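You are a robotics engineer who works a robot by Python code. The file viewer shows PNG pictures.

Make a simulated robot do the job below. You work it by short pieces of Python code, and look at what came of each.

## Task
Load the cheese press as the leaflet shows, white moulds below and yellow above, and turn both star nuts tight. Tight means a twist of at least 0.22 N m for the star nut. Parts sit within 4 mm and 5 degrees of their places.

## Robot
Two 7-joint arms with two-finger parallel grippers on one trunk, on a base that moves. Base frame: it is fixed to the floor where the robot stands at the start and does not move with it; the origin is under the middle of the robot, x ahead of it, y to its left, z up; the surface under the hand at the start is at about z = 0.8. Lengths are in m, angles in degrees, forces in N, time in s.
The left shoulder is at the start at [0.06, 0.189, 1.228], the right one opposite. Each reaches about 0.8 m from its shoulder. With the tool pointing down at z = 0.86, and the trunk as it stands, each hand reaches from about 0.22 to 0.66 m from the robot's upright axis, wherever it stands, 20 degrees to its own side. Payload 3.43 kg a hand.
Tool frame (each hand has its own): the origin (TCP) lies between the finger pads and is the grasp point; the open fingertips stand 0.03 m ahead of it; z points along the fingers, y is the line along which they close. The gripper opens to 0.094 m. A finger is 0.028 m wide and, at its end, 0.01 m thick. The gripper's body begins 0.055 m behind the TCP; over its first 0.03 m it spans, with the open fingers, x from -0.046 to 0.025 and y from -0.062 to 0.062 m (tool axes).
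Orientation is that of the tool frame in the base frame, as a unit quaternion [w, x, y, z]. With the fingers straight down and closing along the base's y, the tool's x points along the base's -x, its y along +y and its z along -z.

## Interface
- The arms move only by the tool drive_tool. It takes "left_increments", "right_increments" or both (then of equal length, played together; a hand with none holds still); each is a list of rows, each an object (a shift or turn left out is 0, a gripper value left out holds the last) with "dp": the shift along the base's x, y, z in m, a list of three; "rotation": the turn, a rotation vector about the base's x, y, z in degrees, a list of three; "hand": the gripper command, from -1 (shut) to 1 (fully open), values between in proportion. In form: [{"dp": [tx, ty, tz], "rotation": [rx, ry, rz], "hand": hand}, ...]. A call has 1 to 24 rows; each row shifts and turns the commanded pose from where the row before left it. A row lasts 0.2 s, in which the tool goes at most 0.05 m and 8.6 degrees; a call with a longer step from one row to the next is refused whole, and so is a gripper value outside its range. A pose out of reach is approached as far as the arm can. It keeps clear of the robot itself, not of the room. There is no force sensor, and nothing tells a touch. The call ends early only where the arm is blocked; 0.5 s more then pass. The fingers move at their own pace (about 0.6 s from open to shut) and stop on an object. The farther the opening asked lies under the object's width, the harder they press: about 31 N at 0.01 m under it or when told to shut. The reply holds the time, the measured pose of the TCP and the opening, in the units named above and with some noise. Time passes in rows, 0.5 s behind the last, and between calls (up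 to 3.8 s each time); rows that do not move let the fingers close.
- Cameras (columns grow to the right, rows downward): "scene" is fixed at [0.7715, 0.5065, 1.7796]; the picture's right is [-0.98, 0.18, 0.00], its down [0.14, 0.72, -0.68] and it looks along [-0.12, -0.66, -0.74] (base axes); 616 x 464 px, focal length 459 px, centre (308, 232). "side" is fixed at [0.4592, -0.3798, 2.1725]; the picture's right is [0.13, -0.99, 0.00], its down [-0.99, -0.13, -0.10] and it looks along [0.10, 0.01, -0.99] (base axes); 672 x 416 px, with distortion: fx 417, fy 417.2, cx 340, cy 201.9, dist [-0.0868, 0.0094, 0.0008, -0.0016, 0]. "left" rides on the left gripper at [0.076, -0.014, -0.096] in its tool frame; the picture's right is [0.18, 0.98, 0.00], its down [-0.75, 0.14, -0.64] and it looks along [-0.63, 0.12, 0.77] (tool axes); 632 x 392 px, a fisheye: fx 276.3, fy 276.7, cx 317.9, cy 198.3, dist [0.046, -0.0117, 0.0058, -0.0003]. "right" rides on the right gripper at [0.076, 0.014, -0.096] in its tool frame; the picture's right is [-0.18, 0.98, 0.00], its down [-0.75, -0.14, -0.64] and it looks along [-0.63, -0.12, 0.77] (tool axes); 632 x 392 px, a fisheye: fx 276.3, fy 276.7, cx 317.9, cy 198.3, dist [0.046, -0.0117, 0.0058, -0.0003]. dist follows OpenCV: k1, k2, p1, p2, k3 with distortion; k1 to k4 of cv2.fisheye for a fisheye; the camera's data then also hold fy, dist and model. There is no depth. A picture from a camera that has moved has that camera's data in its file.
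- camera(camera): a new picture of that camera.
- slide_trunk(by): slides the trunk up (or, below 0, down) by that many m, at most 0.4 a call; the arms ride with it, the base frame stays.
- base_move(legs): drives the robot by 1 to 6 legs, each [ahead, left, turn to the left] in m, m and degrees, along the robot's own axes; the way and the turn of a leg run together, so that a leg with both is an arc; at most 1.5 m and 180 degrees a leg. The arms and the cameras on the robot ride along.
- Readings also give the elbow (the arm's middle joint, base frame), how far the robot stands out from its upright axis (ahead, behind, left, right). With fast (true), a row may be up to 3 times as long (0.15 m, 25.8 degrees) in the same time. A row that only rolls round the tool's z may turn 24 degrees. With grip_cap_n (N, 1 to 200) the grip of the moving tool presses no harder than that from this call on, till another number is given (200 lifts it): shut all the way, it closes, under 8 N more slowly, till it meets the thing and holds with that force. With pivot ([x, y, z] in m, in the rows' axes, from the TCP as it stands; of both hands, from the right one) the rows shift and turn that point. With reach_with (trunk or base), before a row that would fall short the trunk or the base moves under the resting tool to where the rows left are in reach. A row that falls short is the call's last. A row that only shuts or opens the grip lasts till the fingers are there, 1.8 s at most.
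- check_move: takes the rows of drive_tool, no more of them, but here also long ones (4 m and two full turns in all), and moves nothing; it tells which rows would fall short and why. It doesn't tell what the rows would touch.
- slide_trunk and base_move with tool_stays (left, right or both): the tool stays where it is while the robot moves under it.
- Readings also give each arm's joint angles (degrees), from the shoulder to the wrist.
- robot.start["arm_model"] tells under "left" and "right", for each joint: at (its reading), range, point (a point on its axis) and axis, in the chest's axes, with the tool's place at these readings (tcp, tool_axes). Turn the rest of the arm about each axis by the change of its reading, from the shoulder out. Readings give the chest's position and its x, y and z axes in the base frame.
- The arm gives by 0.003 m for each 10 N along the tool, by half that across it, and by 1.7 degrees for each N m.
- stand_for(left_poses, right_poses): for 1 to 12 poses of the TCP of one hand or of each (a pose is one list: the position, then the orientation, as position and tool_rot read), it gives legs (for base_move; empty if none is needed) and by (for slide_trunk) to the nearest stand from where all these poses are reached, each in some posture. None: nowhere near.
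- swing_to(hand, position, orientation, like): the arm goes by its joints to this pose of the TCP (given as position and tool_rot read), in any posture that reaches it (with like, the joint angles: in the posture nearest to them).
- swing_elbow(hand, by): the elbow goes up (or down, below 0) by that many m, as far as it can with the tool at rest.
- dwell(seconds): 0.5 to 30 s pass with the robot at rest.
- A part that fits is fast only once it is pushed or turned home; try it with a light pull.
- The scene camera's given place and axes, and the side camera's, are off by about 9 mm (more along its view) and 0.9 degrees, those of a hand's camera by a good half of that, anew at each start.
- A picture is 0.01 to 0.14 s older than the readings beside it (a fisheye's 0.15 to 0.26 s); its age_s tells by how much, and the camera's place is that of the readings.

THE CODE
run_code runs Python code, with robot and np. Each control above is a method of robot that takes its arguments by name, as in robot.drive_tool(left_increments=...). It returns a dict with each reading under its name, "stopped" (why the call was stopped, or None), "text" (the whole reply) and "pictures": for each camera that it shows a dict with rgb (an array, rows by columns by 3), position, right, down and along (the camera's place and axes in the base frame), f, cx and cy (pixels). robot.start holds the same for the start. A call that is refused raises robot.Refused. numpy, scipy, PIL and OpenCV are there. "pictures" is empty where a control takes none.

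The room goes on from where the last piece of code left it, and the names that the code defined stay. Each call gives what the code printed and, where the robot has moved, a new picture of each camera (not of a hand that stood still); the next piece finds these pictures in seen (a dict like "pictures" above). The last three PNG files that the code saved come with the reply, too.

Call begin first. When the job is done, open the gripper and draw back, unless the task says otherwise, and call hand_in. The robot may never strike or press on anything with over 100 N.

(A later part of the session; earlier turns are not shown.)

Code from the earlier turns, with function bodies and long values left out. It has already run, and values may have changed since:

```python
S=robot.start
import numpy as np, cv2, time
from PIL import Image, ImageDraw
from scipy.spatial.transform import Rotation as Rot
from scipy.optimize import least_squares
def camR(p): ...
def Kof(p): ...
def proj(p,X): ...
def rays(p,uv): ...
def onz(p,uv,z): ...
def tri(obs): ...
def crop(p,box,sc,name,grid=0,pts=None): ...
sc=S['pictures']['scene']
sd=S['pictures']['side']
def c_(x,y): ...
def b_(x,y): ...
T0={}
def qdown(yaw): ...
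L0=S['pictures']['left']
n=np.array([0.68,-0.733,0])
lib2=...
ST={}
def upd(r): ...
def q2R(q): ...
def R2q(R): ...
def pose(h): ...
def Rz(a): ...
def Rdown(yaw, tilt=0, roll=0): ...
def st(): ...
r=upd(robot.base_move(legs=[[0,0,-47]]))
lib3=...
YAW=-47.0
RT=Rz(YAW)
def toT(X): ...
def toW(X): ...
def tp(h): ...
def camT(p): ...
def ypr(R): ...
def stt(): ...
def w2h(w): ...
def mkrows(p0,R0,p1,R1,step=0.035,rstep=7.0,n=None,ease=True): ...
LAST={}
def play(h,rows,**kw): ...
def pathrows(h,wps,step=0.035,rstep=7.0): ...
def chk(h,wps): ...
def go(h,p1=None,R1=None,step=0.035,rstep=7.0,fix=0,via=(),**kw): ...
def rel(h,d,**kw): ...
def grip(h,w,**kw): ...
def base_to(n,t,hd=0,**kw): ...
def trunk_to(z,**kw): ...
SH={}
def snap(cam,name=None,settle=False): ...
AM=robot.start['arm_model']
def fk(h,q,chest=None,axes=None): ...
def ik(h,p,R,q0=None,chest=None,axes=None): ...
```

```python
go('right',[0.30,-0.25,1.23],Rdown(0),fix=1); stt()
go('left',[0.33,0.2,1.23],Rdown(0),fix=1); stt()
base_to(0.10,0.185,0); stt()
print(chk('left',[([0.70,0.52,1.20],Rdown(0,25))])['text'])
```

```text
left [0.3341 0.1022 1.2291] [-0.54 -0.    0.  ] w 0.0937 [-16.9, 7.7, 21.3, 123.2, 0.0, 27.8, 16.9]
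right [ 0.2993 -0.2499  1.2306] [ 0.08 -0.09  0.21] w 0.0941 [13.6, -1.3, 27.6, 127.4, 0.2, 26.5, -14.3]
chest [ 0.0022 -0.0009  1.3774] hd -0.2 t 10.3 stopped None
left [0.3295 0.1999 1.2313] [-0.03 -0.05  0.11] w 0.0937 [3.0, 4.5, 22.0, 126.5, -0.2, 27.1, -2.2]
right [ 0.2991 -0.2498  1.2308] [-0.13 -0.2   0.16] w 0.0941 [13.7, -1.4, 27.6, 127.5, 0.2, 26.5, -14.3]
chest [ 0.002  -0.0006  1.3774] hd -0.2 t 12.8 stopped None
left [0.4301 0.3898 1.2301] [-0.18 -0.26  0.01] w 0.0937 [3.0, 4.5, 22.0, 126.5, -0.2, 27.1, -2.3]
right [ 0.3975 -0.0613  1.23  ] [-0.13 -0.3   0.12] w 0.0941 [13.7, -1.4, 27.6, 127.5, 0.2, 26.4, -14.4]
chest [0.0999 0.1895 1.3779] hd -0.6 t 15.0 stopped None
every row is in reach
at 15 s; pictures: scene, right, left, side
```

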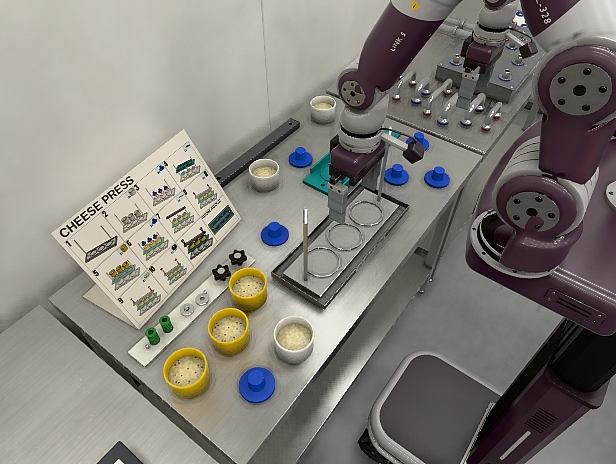

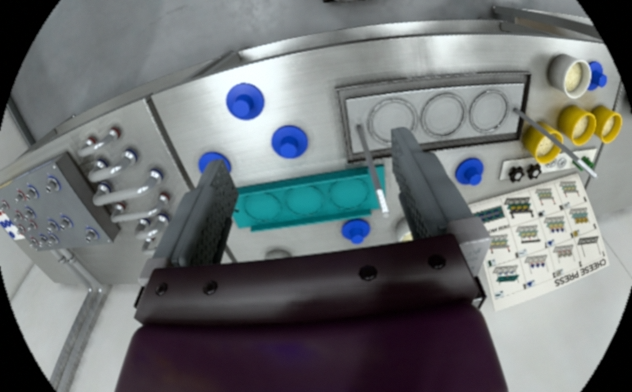

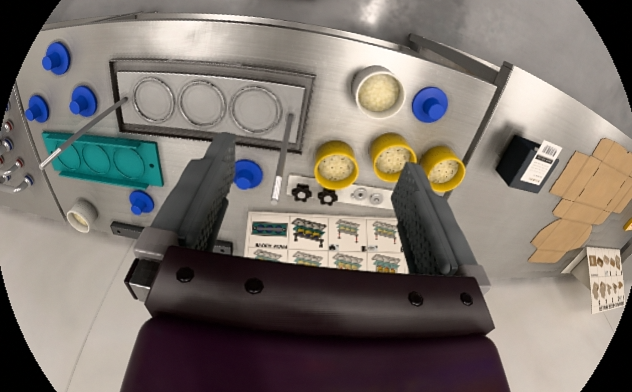

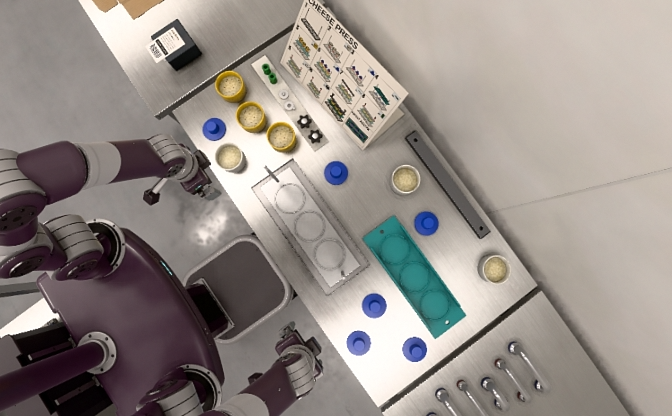

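```python
for a,b in [((183,129),b_(686,280)),((241,219),b_(550,447)),((138,329),b_(302,188))]:
    print(toT(tri([(sc,a),(sd,b)])[0]))
snap('left','L1'); snap('right','R1'); snap('scene','S1'); snap('side','D1')
go('left',[0.72,0.50,1.16],Rdown(0,35),via=[([0.55,0.52,1.23],Rdown(0,15))]); stt()
p=snap('left','L2',True)
crop(np.ascontiguousarray(p['rgb'][::-1,::-1]),(120,100,520,392),3,'a.png')
```

```text
[0.9824 0.3058 1.0953]
[0.837  0.2898 0.845 ]
[0.7861 0.6934 0.8467]
left [0.7204 0.4978 1.1622] [-0.01 35.15  0.05] w 0.0937 [16.1, 35.3, 40.2, 64.0, 55.4, 10.8, -67.6]
right [ 0.3964 -0.0628  1.2305] [-0.13 -0.2   0.16] w 0.0941 [13.8, -1.6, 27.7, 127.7, 0.2, 26.4, -14.5]
chest [0.1004 0.1887 1.3762] hd -0.6 t 18.4 stopped None
at 19 s; pictures: scene, left, side, a.png
```

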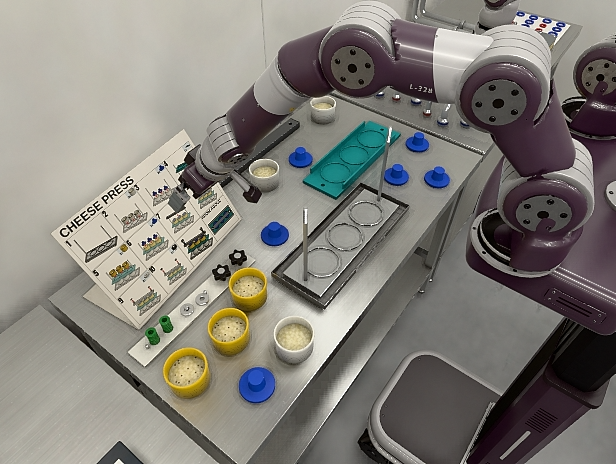

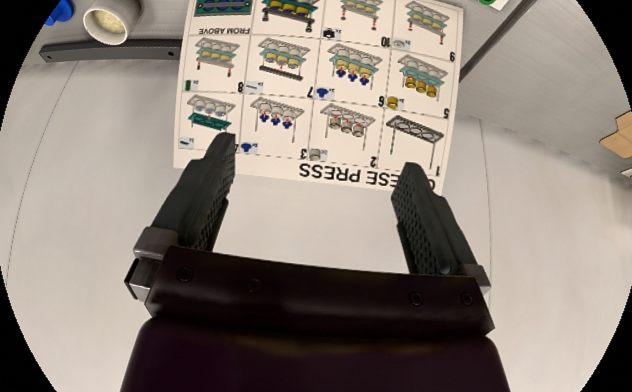

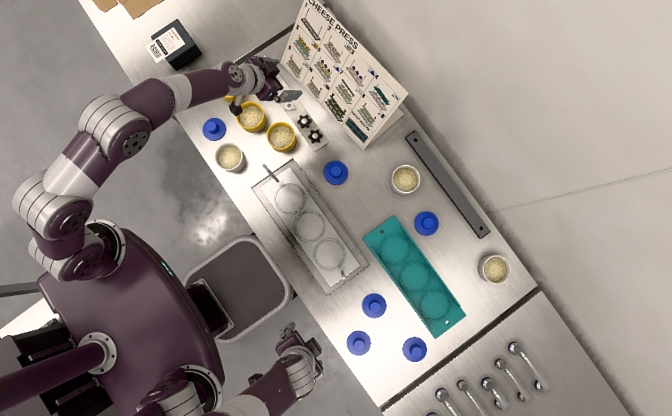

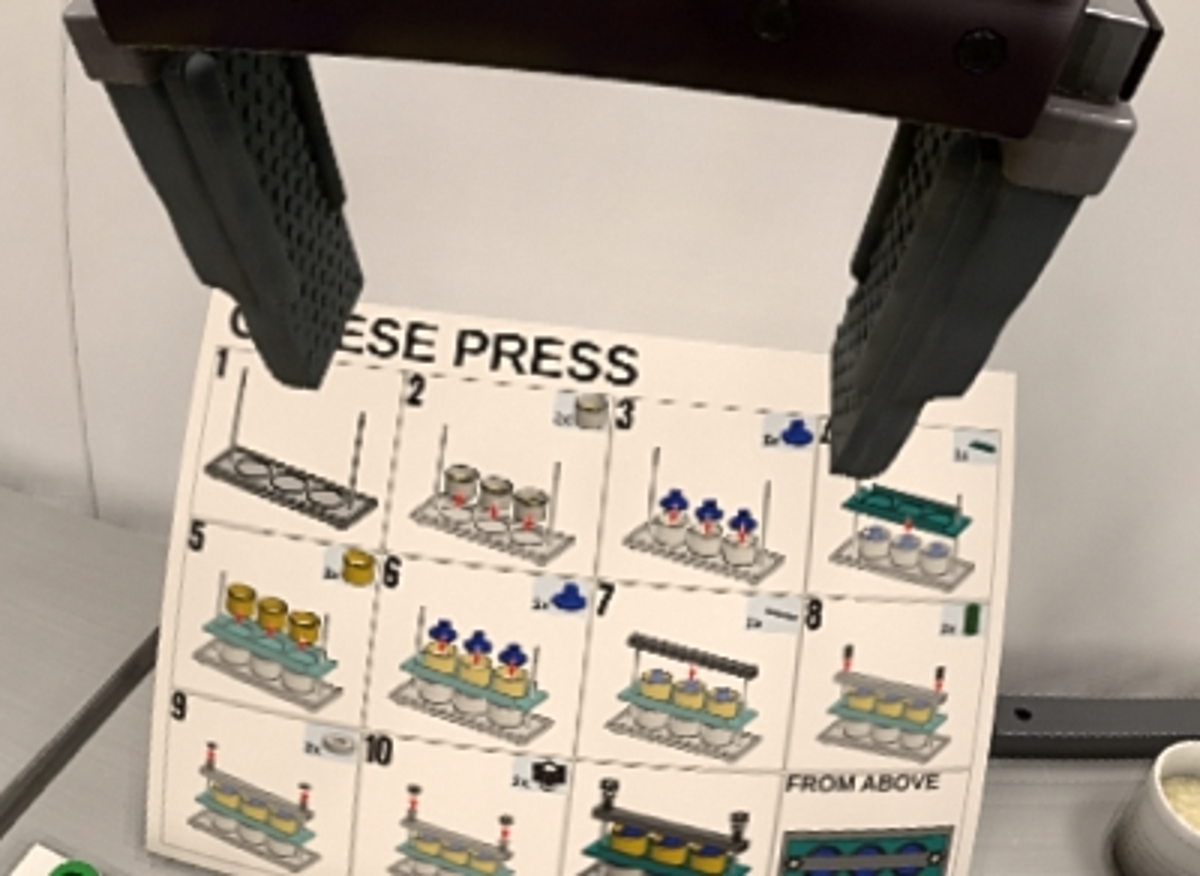

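```python
lib4=r'''
def boxpts(x,y,z,d=0.008):
    g=[np.linspace(a,b,max(2,int(np.ceil((b-a)/d))+1)) for a,b in(x,y,z)]
    P=np.stack(np.meshgrid(*g,indexing='ij'),-1).reshape(-1,3)
    m=np.zeros(len(P),bool)
    for i,(a,b) in enumerate((x,y,z)): m|=np.isclose(P[:,i],a)|np.isclose(P[:,i],b)
    return P[m]
def handpts(h,w=0.094,fingers=True):
    s=-1 if h=='left' else 1
    L=[boxpts((-0.046,0.025),(-0.062,0.062),(-0.085,-0.055)),boxpts((-0.046,0.035),(-0.062,0.062),(-0.115,-0.085)),
       boxpts((0.06,0.112),(s*0.014-0.022,s*0.014+0.022),(-0.135,-0.082)),boxpts((0.03,0.1),(-0.02,0.02),(-0.15,-0.12))]
    a=np.linspace(0,2*np.pi,32,endpoint=False)
    for z in np.arange(-0.25,-0.11,0.01): L.append(np.stack([0.047*np.cos(a),0.047*np.sin(a),0*a+z],1))
    if fingers:
        for g in(1,-1):
            L.append(boxpts((-0.014,0.014),tuple(sorted((g*w/2,g*(w/2+0.011)))),(0.0,0.03),0.005))
            L.append(boxpts((-0.014,0.014),tuple(sorted((g*w/2,g*(w/2+0.018)))),(-0.055,0.0),0.005))
    return np.concatenate(L)
OBS={}
def sd_(o,P):
    if o[0]=='cyl':
        _,x,y,r,z0,z1=o; a=np.hypot(P[:,0]-x,P[:,1]-y)-r; b=np.maximum(z0-P[:,2],P[:,2]-z1)
        return np.where((a>0)|(b>0),np.hypot(np.maximum(a,0),np.maximum(b,0)),np.maximum(a,b))
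    _,c,hs,R=o; q=np.abs(R.inv().apply(P-c))-hs
    return np.linalg.norm(np.maximum(q,0),axis=1)+np.minimum(q.max(1),0)
def clear(h,wps,w=0.094,skip=(),extra=None,n=8,top=3,start=None,fingers=True):
    p,R=tp(h) if start is None else start; H=handpts(h,w,fingers); best={}
    if extra is not None: H=np.r_[H,extra]
    for wp in wps:
        p1=p if wp[0] is None else np.array(wp[0],float); R1=R if wp[1] is None else wp[1]
        rv=(R1*R.inv()).as_rotvec()
        for a in np.linspace(0,1,n+1)[1:]:
            P=(Rot.from_rotvec(rv*a)*R).apply(H)+p+(p1-p)*a
            for k,o in OBS.items():
                if k in skip: continue
                best[k]=min(best.get(k,9),sd_(o,P).min())
        p,R=p1,R1
    return [(k,round(float(v),4)) for k,v in sorted(best.items(),key=lambda x:x[1])[:top]]
def safego(h,p1,R1=None,margin=0.015,via=(),skip=(),extra=None,w=None,**kw):
    wps=list(via)+[(p1,R1)]
    c=clear(h,wps,ST[h+'_gripper_width'] if w is None else w,skip,extra,n=12)
    if c[0][1]<margin: print('NOT MOVED clearance',c); return False
    t=chk(h,wps)['text']
    if not t.startswith('every row is in reach'): print('NOT MOVED',t); return False
    return go(h,p1,R1,via=via,**kw)
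'''
open('lib4.py','w').write(lib4); exec(lib4)
I=Rot.identity()
OBS['rodA']=('cyl',0.556,0.359,0.008,0.8,1.115); OBS['rodB']=('cyl',0.556,0.009,0.008,0.8,1.115)
OBS['table']=('box',np.array([0.72,0.2,0.42]),np.array([0.33,2,0.42]),I)
OBS['wall']=('box',np.array([1.55,0.2,1]),np.array([0.5,3,2]),I)
OBS['leaflet']=('box',np.array([0.885,0.50,0.97]),np.array([0.005,0.21,0.15]),Rot.from_euler('z',7.2,degrees=True)*Rot.from_euler('y',30,degrees=True))
for k in('W1','W2','W3','Y1','Y2','Y3'):
    a=toT(T0[k]); OBS[k]=('cyl',a[0],a[1],0.043,0.8,0.91)
poses=[([0.74,0.50,1.02],Rdown(0,15)),([0.72,0.56,1.02],Rdown(-30,15)),([0.68,0.60,1.04],Rdown(-50,5)),([0.66,0.58,1.04],Rdown(-10,0,15)),
([0.66,0.56,1.06],Rdown(20,20,0)),([0.64,0.56,1.04],Rdown(0,25,-15)),([0.56,0.60,1.04],Rdown(-20,0,0))]
for i,(a,R) in enumerate(poses):
    ok=safego('left',a,R,margin=0.03)
    if ok: snap('left','Lc%d'%i,True); print(i,tp('left')[0],ST['left_joint angles'])
def mont(names,fn,cols=2,sc=1,flip=False):
    ims=[(SH[n] if isinstance(n,str) else n)['rgb'] for n in names]
    if flip: ims=[a[::-1,::-1] for a in ims]
    while len(ims)%cols: ims.append(ims[0]*0)
    M=np.vstack([np.hstack(ims[i:i+cols]) for i in range(0,len(ims),cols)])
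    im=Image.fromarray(M); im.resize((int(im.width*sc),int(im.height*sc)),Image.BICUBIC).save(fn)
mont([k for k in SH if k.startswith('Lc')],'b.png')
if 'Lc0' in SH: crop(np.ascontiguousarray(SH['Lc0']['rgb'][::-1,::-1]),(100,100,540,392),3,'a.png')
```

```text
0 [0.7373 0.5011 1.0179] [14.0, 81.8, 2.2, 50.5, 6.7, 30.9, -18.6]
1 [0.7204 0.5603 1.0212] [22.8, 87.4, -0.7, 41.0, 17.0, 44.2, -63.9]
2 [0.6802 0.5993 1.0393] [25.6, 84.2, -0.8, 43.0, 6.4, 52.4, -78.9]
3 [0.6596 0.5787 1.0419] [17.8, 69.6, 10.7, 59.8, -23.7, 35.3, -8.4]
4 [0.6604 0.5604 1.0587] [20.9, 57.0, 18.8, 74.1, 0.3, 10.2, -0.5]
5 [0.6414 0.5611 1.041 ] [31.7, 53.7, 39.7, 53.6, 56.1, 31.6, -82.7]
6 [0.559  0.6014 1.0391] [30.0, 52.7, 30.1, 66.7, 0.2, 30.3, -49.6]
at 35 s; pictures: scene, left, side, b.png, a.png
```

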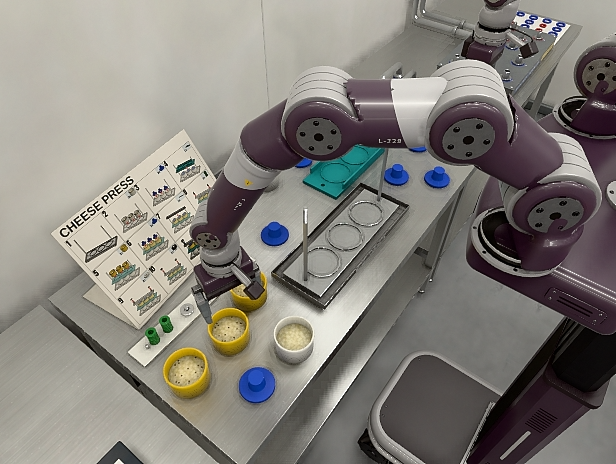

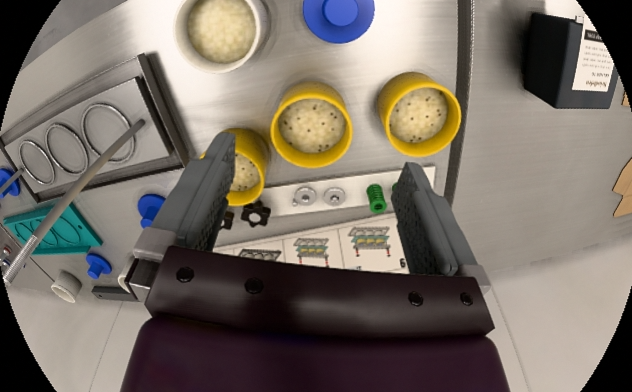

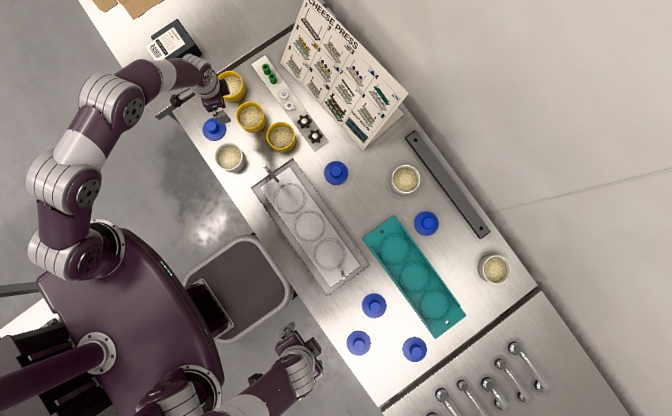

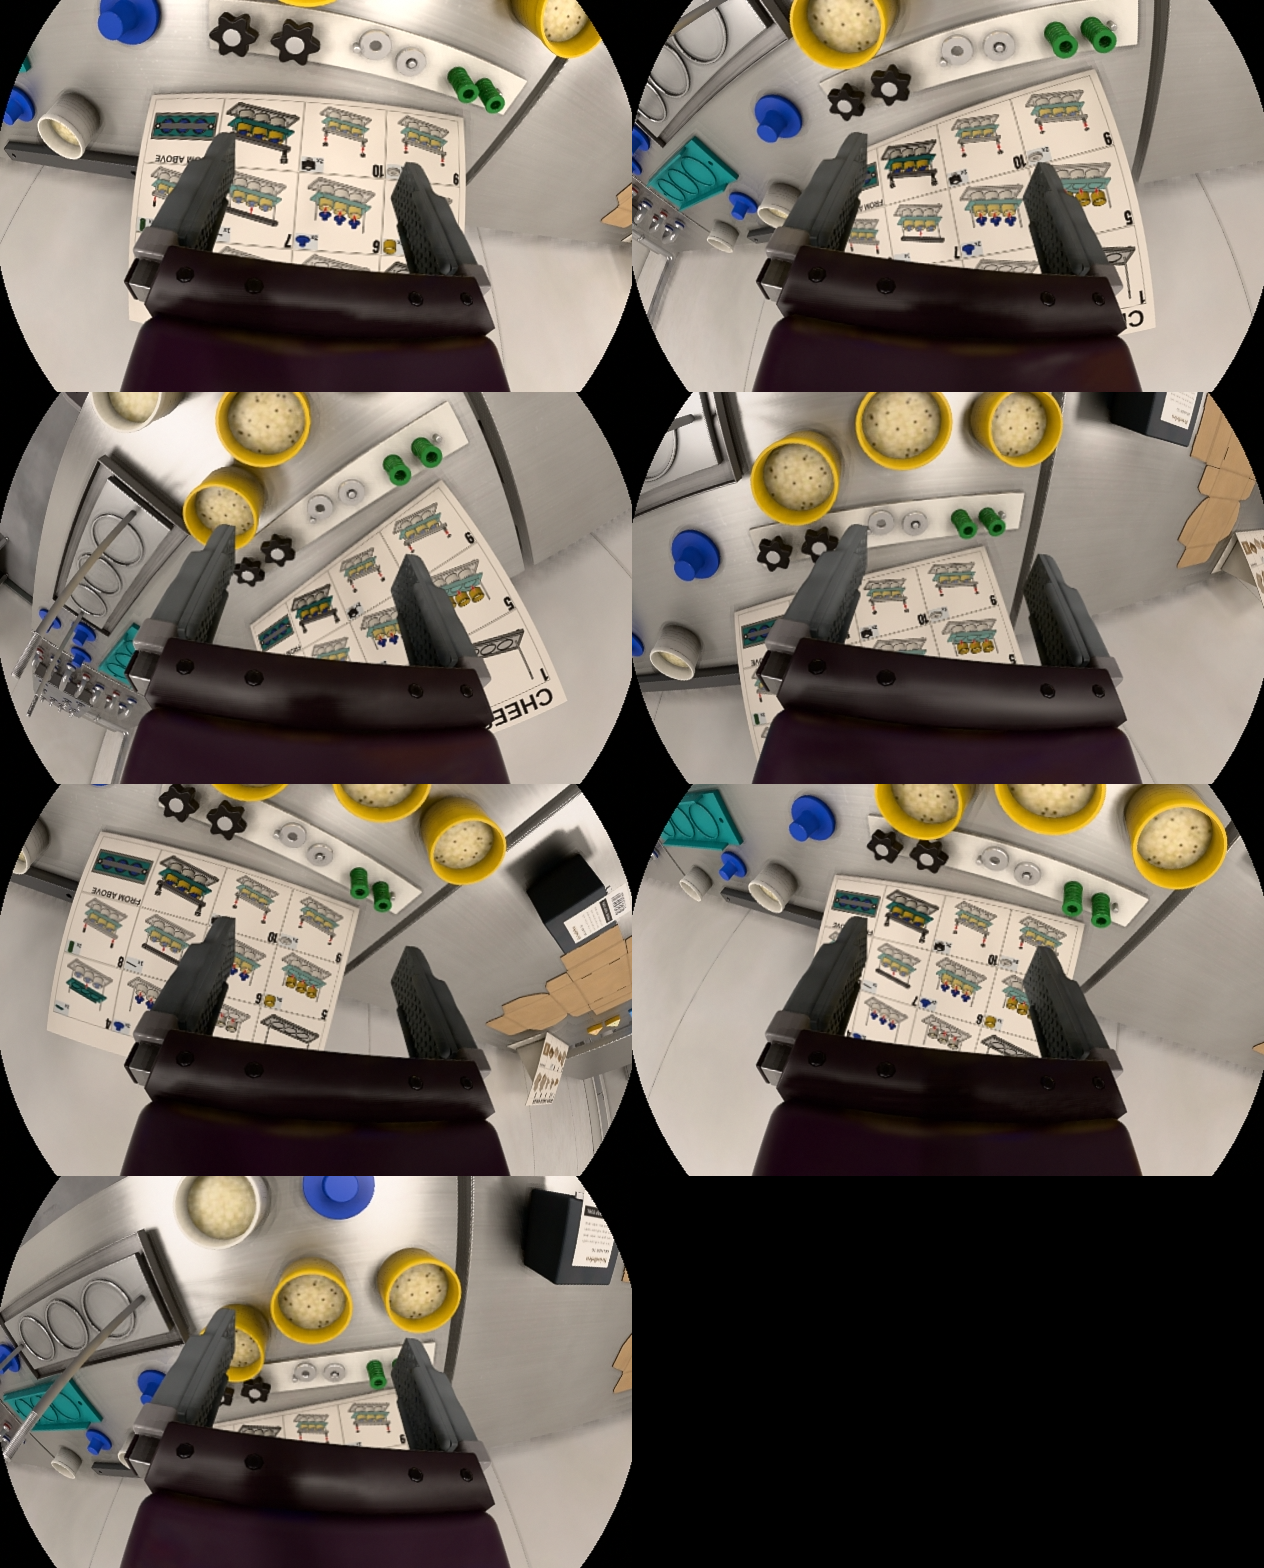

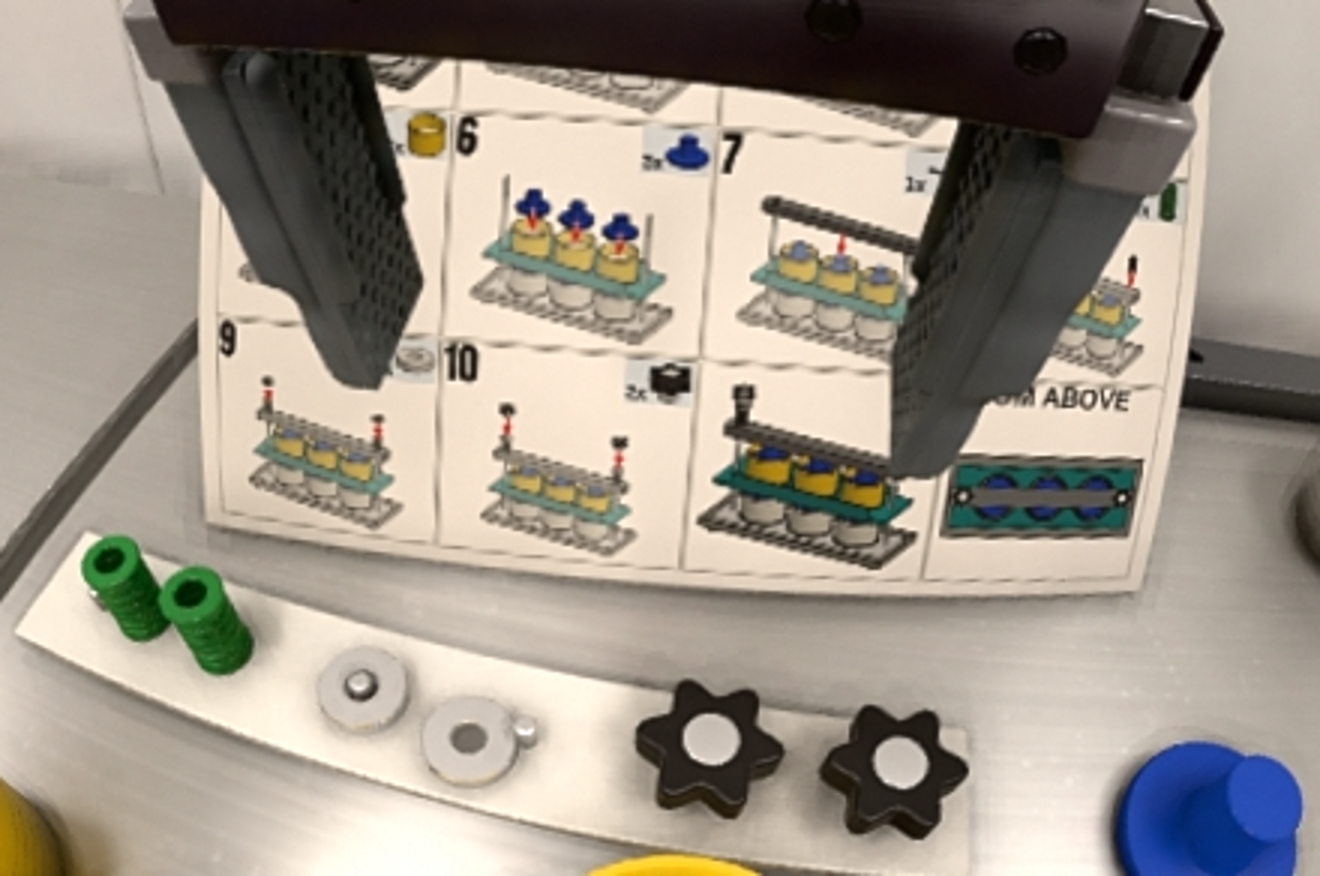

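```python
poses=[([0.60,0.58,1.02],Rdown(-90,-10)),([0.62,0.58,1.03],Rdown(-135,-20)),([0.60,0.60,1.02],Rdown(-60,-15)),([0.62,0.58,1.00],Rdown(0,-10)),
([0.62,0.60,1.02],Rdown(50,-10)),([0.60,0.62,1.03],Rdown(100,-15)),([0.52,0.56,1.10],Rdown(20,-5)),([0.50,0.52,1.20],Rdown(-30,0)),([0.48,0.30,1.20],Rdown(-10,-5)),([0.56,0.22,1.20],Rdown(10,5))]
for i,(a,R) in enumerate(poses):
    ok=safego('left',a,R,margin=0.03)
    if ok: snap('left','Ld%d'%i,True); print(i,tp('left')[0],ST['left_joint angles'])
mont([k for k in SH if k.startswith('Ld')],'b.png')
```

```text
0 [0.6007 0.5768 1.0213] [21.4, 59.2, 26.9, 62.2, -18.8, 29.5, -94.3]
1 [0.6201 0.5795 1.0296] [21.3, 52.1, 34.7, 67.1, -46.7, 10.9, -110.8]
2 [0.6006 0.6004 1.0174] [21.6, 65.1, 26.9, 49.1, -21.9, 43.6, -64.8]
3 [0.6188 0.5806 1.001 ] [23.2, 80.2, 10.8, 43.3, -4.8, 55.0, -19.4]
NOT MOVED left hand would fall short: row 3 (row 3: joint 6 at its end (1 is at the shoulder); short by 0.004 m and 6.0 degrees; no clear posture reaches the last pose from here; it does with the base 0.1 m ahead and 0.0 to the left; it does with the tool turned by [-15.0, -1.0, 3.0] degrees about the base axes; with reach_with the robot looks for a place from which the rows are in reach)
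NOT MOVED left hand would fall short: row 2, 3, 4 (row 2: joint 6 at its end (1 is at the shoulder); short by 0.009 m and 15.0 degrees; another posture of the arm reaches the last pose; with reach_with the robot looks for a place from which the rows are in reach)
6 [0.5183 0.5597 1.1003] [27.5, 39.0, 29.8, 83.0, -1.2, 33.0, -6.2]
7 [0.5024 0.5195 1.2015] [23.5, 17.8, 29.6, 98.7, 0.0, 33.6, -53.0]
8 [0.4818 0.3007 1.1991] [-12.4, 14.6, 31.0, 103.5, 0.9, 35.8, 2.5]
9 [0.5587 0.2188 1.2014] [-22.5, 25.3, 26.9, 88.4, -5.3, 35.4, 37.3]
at 57 s; pictures: scene, left, side, b.png
```

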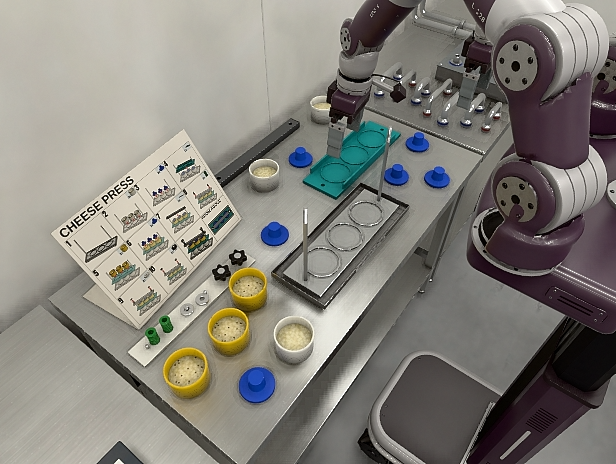

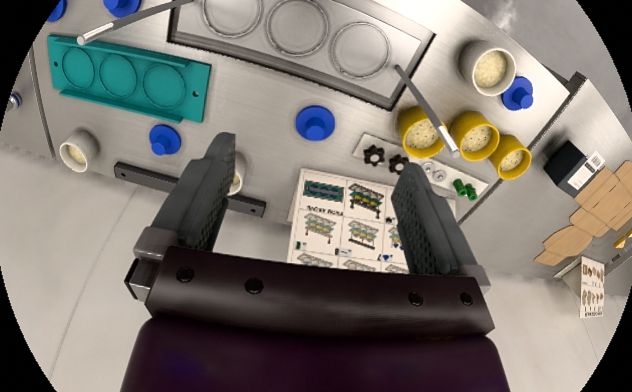

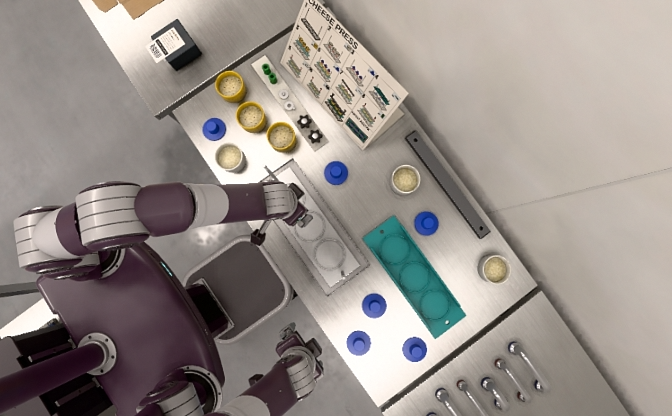

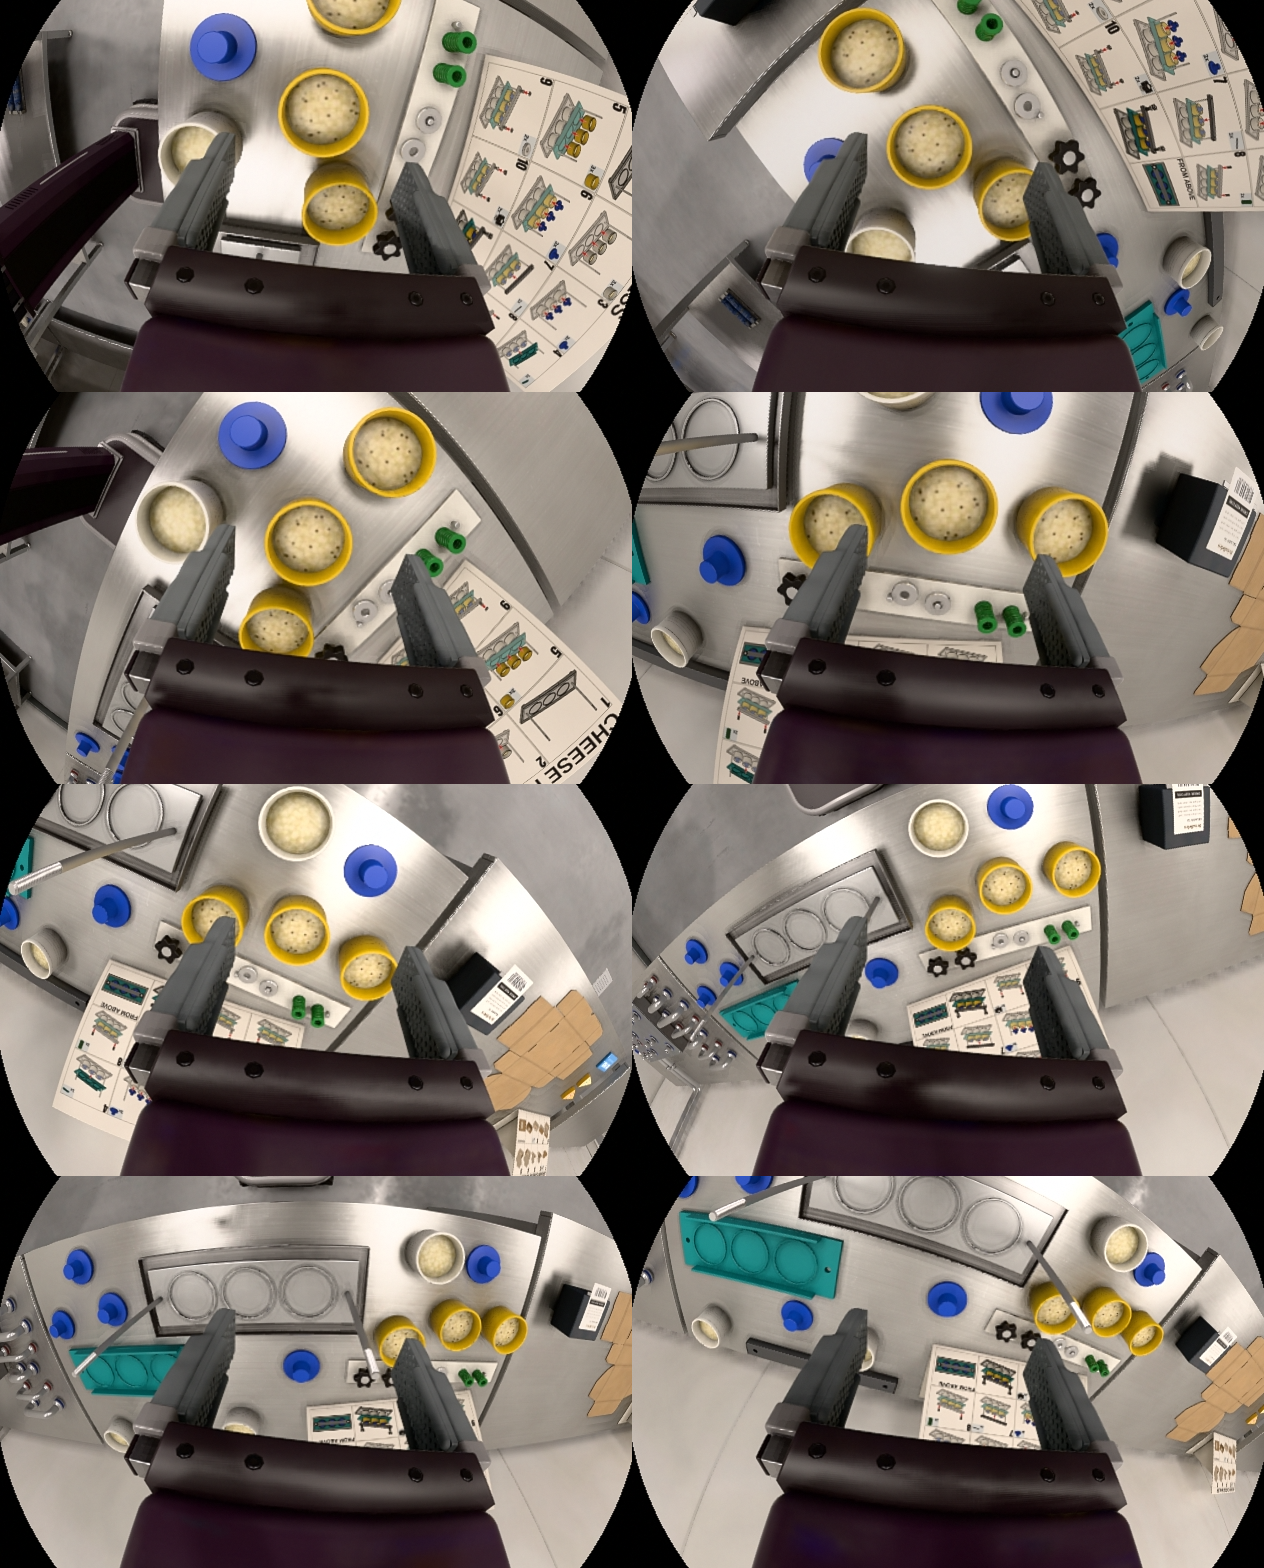

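```python
D1=SH['D1']; S1=SH['S1']
print('rear table foot',onz(camT(sd),(92,278),0.0), onz(SH['L1'] if False else camT(L0),(497,29),0.0))
safego('left',[0.36,0.50,1.22],Rdown(0),via=[([0.45,0.35,1.23],Rdown(0))])
poses=[([0.40,0.10,1.05],Rdown(0,5)),([0.38,0.18,0.98],Rdown(0,10)),([0.45,-0.15,1.05],Rdown(20,0)),([0.62,-0.16,1.03],Rdown(0,0)),([0.72,-0.16,1.03],Rdown(0,20)),([0.62,-0.18,1.03],Rdown(70,0)),([0.60,-0.2,1.05],Rdown(-45,5)),([0.56,-0.2,1.20],Rdown(30,0)),([0.62,0.12,1.2],Rdown(45,10))]
for i,(a,R) in enumerate(poses):
    via=[]
    if i==2: via=[([0.38,-0.1,1.03],Rdown(0))]
    ok=safego('right',a,R,margin=0.03,via=via)
    if ok: snap('right','Rc%d'%i,True); print(i,tp('right')[0],ST['right_joint angles'])
mont([k for k in SH if k.startswith('Rc')],'b.png')
if 'Rc1' in SH: crop(np.ascontiguousarray(SH['Rc1']['rgb'][::-1,::-1]),(100,150,540,392),3,'a.png')
```

```text
rear table foot [-0.5904  0.6845  0.    ] [-0.5371  0.6898  0.    ]
0 [0.4003 0.0999 1.0492] [-24.7, 1.9, 81.1, 87.4, -21.9, 5.4, 45.8]
1 [0.3785 0.1801 0.9803] [-44.6, 14.3, 94.9, 60.5, -66.0, 7.5, 109.2]
NOT MOVED right hand would fall short: row 12 (row 12: joint 5 at its end (1 is at the shoulder); short by 0.007 m and 1.0 degrees; another posture of the arm reaches the last pose; with reach_with the robot looks for a place from which the rows are in reach)
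NOT MOVED clearance [('rodB', -0.0065), ('table', 0.1125), ('rodA', 0.181)]
NOT MOVED clearance [('rodB', -0.0069), ('table', 0.1123), ('rodA', 0.1769)]
NOT MOVED clearance [('rodB', 0.0032), ('table', 0.1124), ('rodA', 0.1836)]
NOT MOVED clearance [('rodB', -0.0026), ('table', 0.1141), ('rodA', 0.1845)]
NOT MOVED right hand would fall short: row 4, 5, 6 (row 4: joint 5 at its end (1 is at the shoulder); short by 0.027 m and 2.0 degrees; another posture of the arm reaches the last pose; with reach_with the robot looks for a place from which the rows are in reach)
NOT MOVED right hand would fall short: row 4, 5, 6 (row 4: joint 5 at its end (1 is at the shoulder); short by 0.02 m and 2.0 degrees; another posture of the arm reaches the last pose; with reach_with the robot looks for a place from which the rows are in reach)
at 66 s; pictures: scene, right, left, side, b.png, a.png
```

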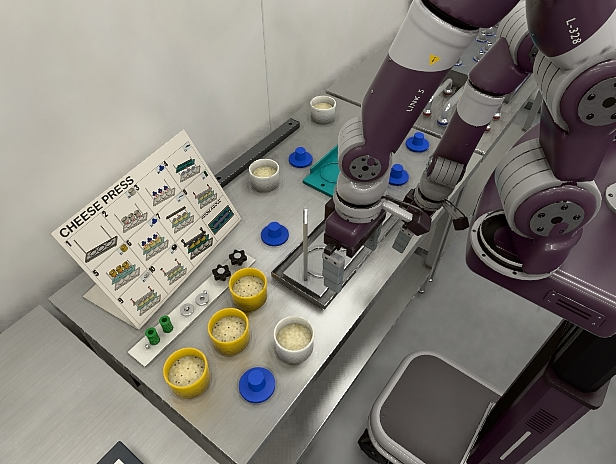

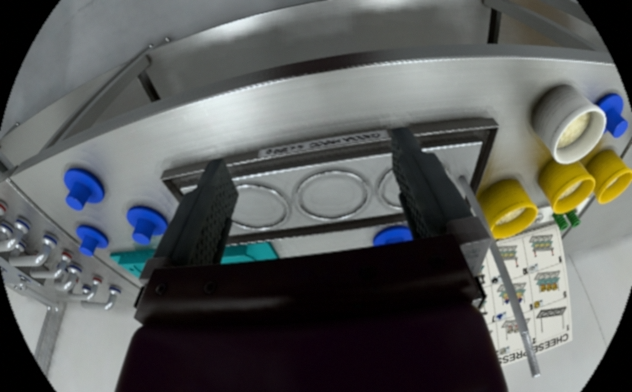

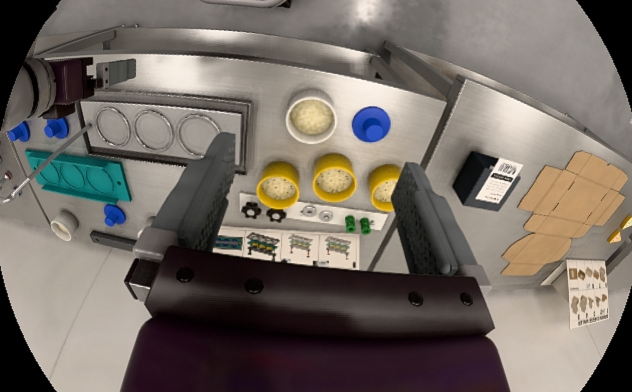

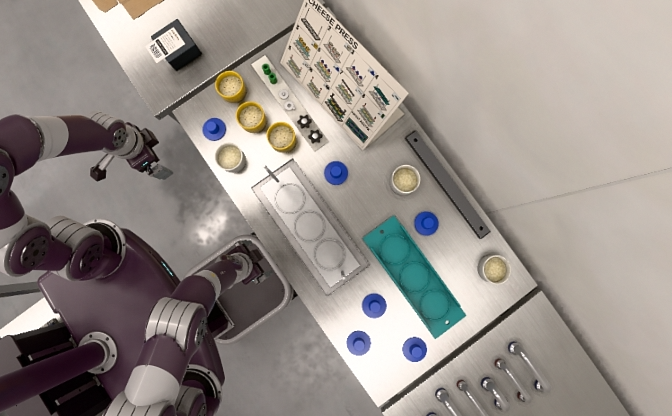

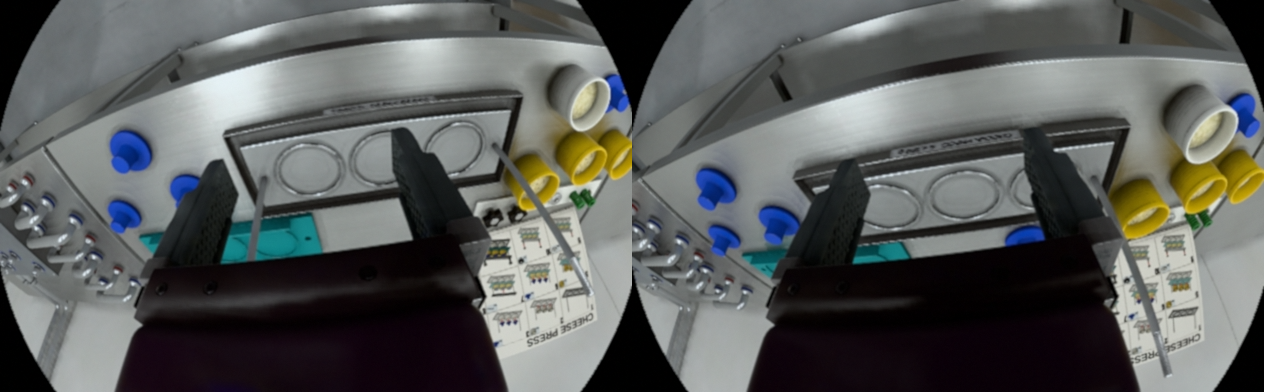

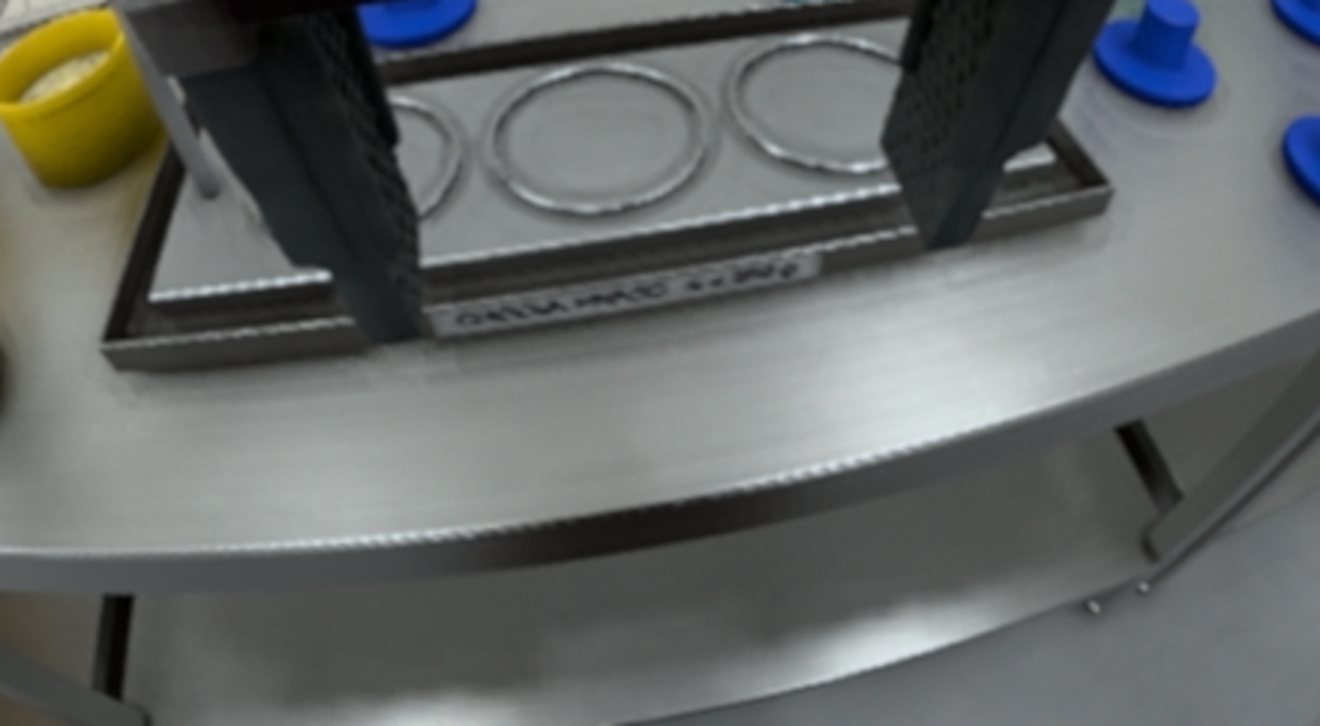

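```python
print(safego('right',[0.40,0.10,1.05],Rdown(0,0),margin=0.03,via=[([0.39,0.15,1.0],Rdown(0,0))])); stt()
poses=[([0.45,-0.15,1.05],Rdown(20,0)),([0.62,-0.16,1.03],Rdown(0,0)),([0.72,-0.16,1.03],Rdown(0,20)),([0.62,-0.18,1.03],Rdown(70,0)),([0.60,-0.2,1.05],Rdown(-45,5)),([0.56,-0.2,1.20],Rdown(30,0)),([0.62,0.12,1.2],Rdown(45,10))]
for i,(a,R) in enumerate(poses):
    via=[]
    if i==0: via=[([0.40,-0.1,1.05],Rdown(0))]
    ok=safego('right',a,R,margin=0.03,via=via)
    if ok: snap('right','Rd%d'%i,True); print(i,tp('right')[0],ST['right_joint angles'])
    else: break
mont([k for k in SH if k.startswith('Rd')],'b.png')
```

```text
True
left [0.3603 0.503  1.2177] [ 0.12  0.05 -0.11] w 0.0937 [33.0, 4.3, 18.8, 136.0, 0.6, 20.9, -32.9]
right [0.4011 0.1005 1.0498] [-0.03  0.3  -0.12] w 0.0941 [-23.2, 24.0, 51.3, 104.5, -67.5, 0.2, 90.2]
chest [0.0994 0.1891 1.3736] hd -0.6 t 68.4 stopped None
0 [ 0.4504 -0.1505  1.0502] [26.2, 22.1, 59.0, 83.0, -0.7, 16.2, -46.1]
1 [ 0.6224 -0.1605  1.0305] [18.5, 56.4, 35.8, 48.4, 0.5, 39.2, -19.5]
2 [ 0.7174 -0.1587  1.0296] [17.1, 65.2, 32.0, 37.6, 12.9, 26.6, -28.4]
3 [ 0.62   -0.1809  1.029 ] [20.8, 57.6, 36.9, 44.2, 0.6, 41.2, -91.9]
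4 [ 0.6005 -0.1999  1.0498] [22.7, 47.0, 44.1, 51.1, -3.4, 33.0, 24.5]
5 [ 0.5592 -0.1987  1.2001] [25.7, 23.6, 41.4, 66.2, 0.0, 49.1, -56.1]
6 [0.6221 0.1194 1.2007] [-12.9, 23.8, 41.3, 66.7, 8.0, 39.7, -38.5]
at 92 s; pictures: scene, right, side, b.png
```

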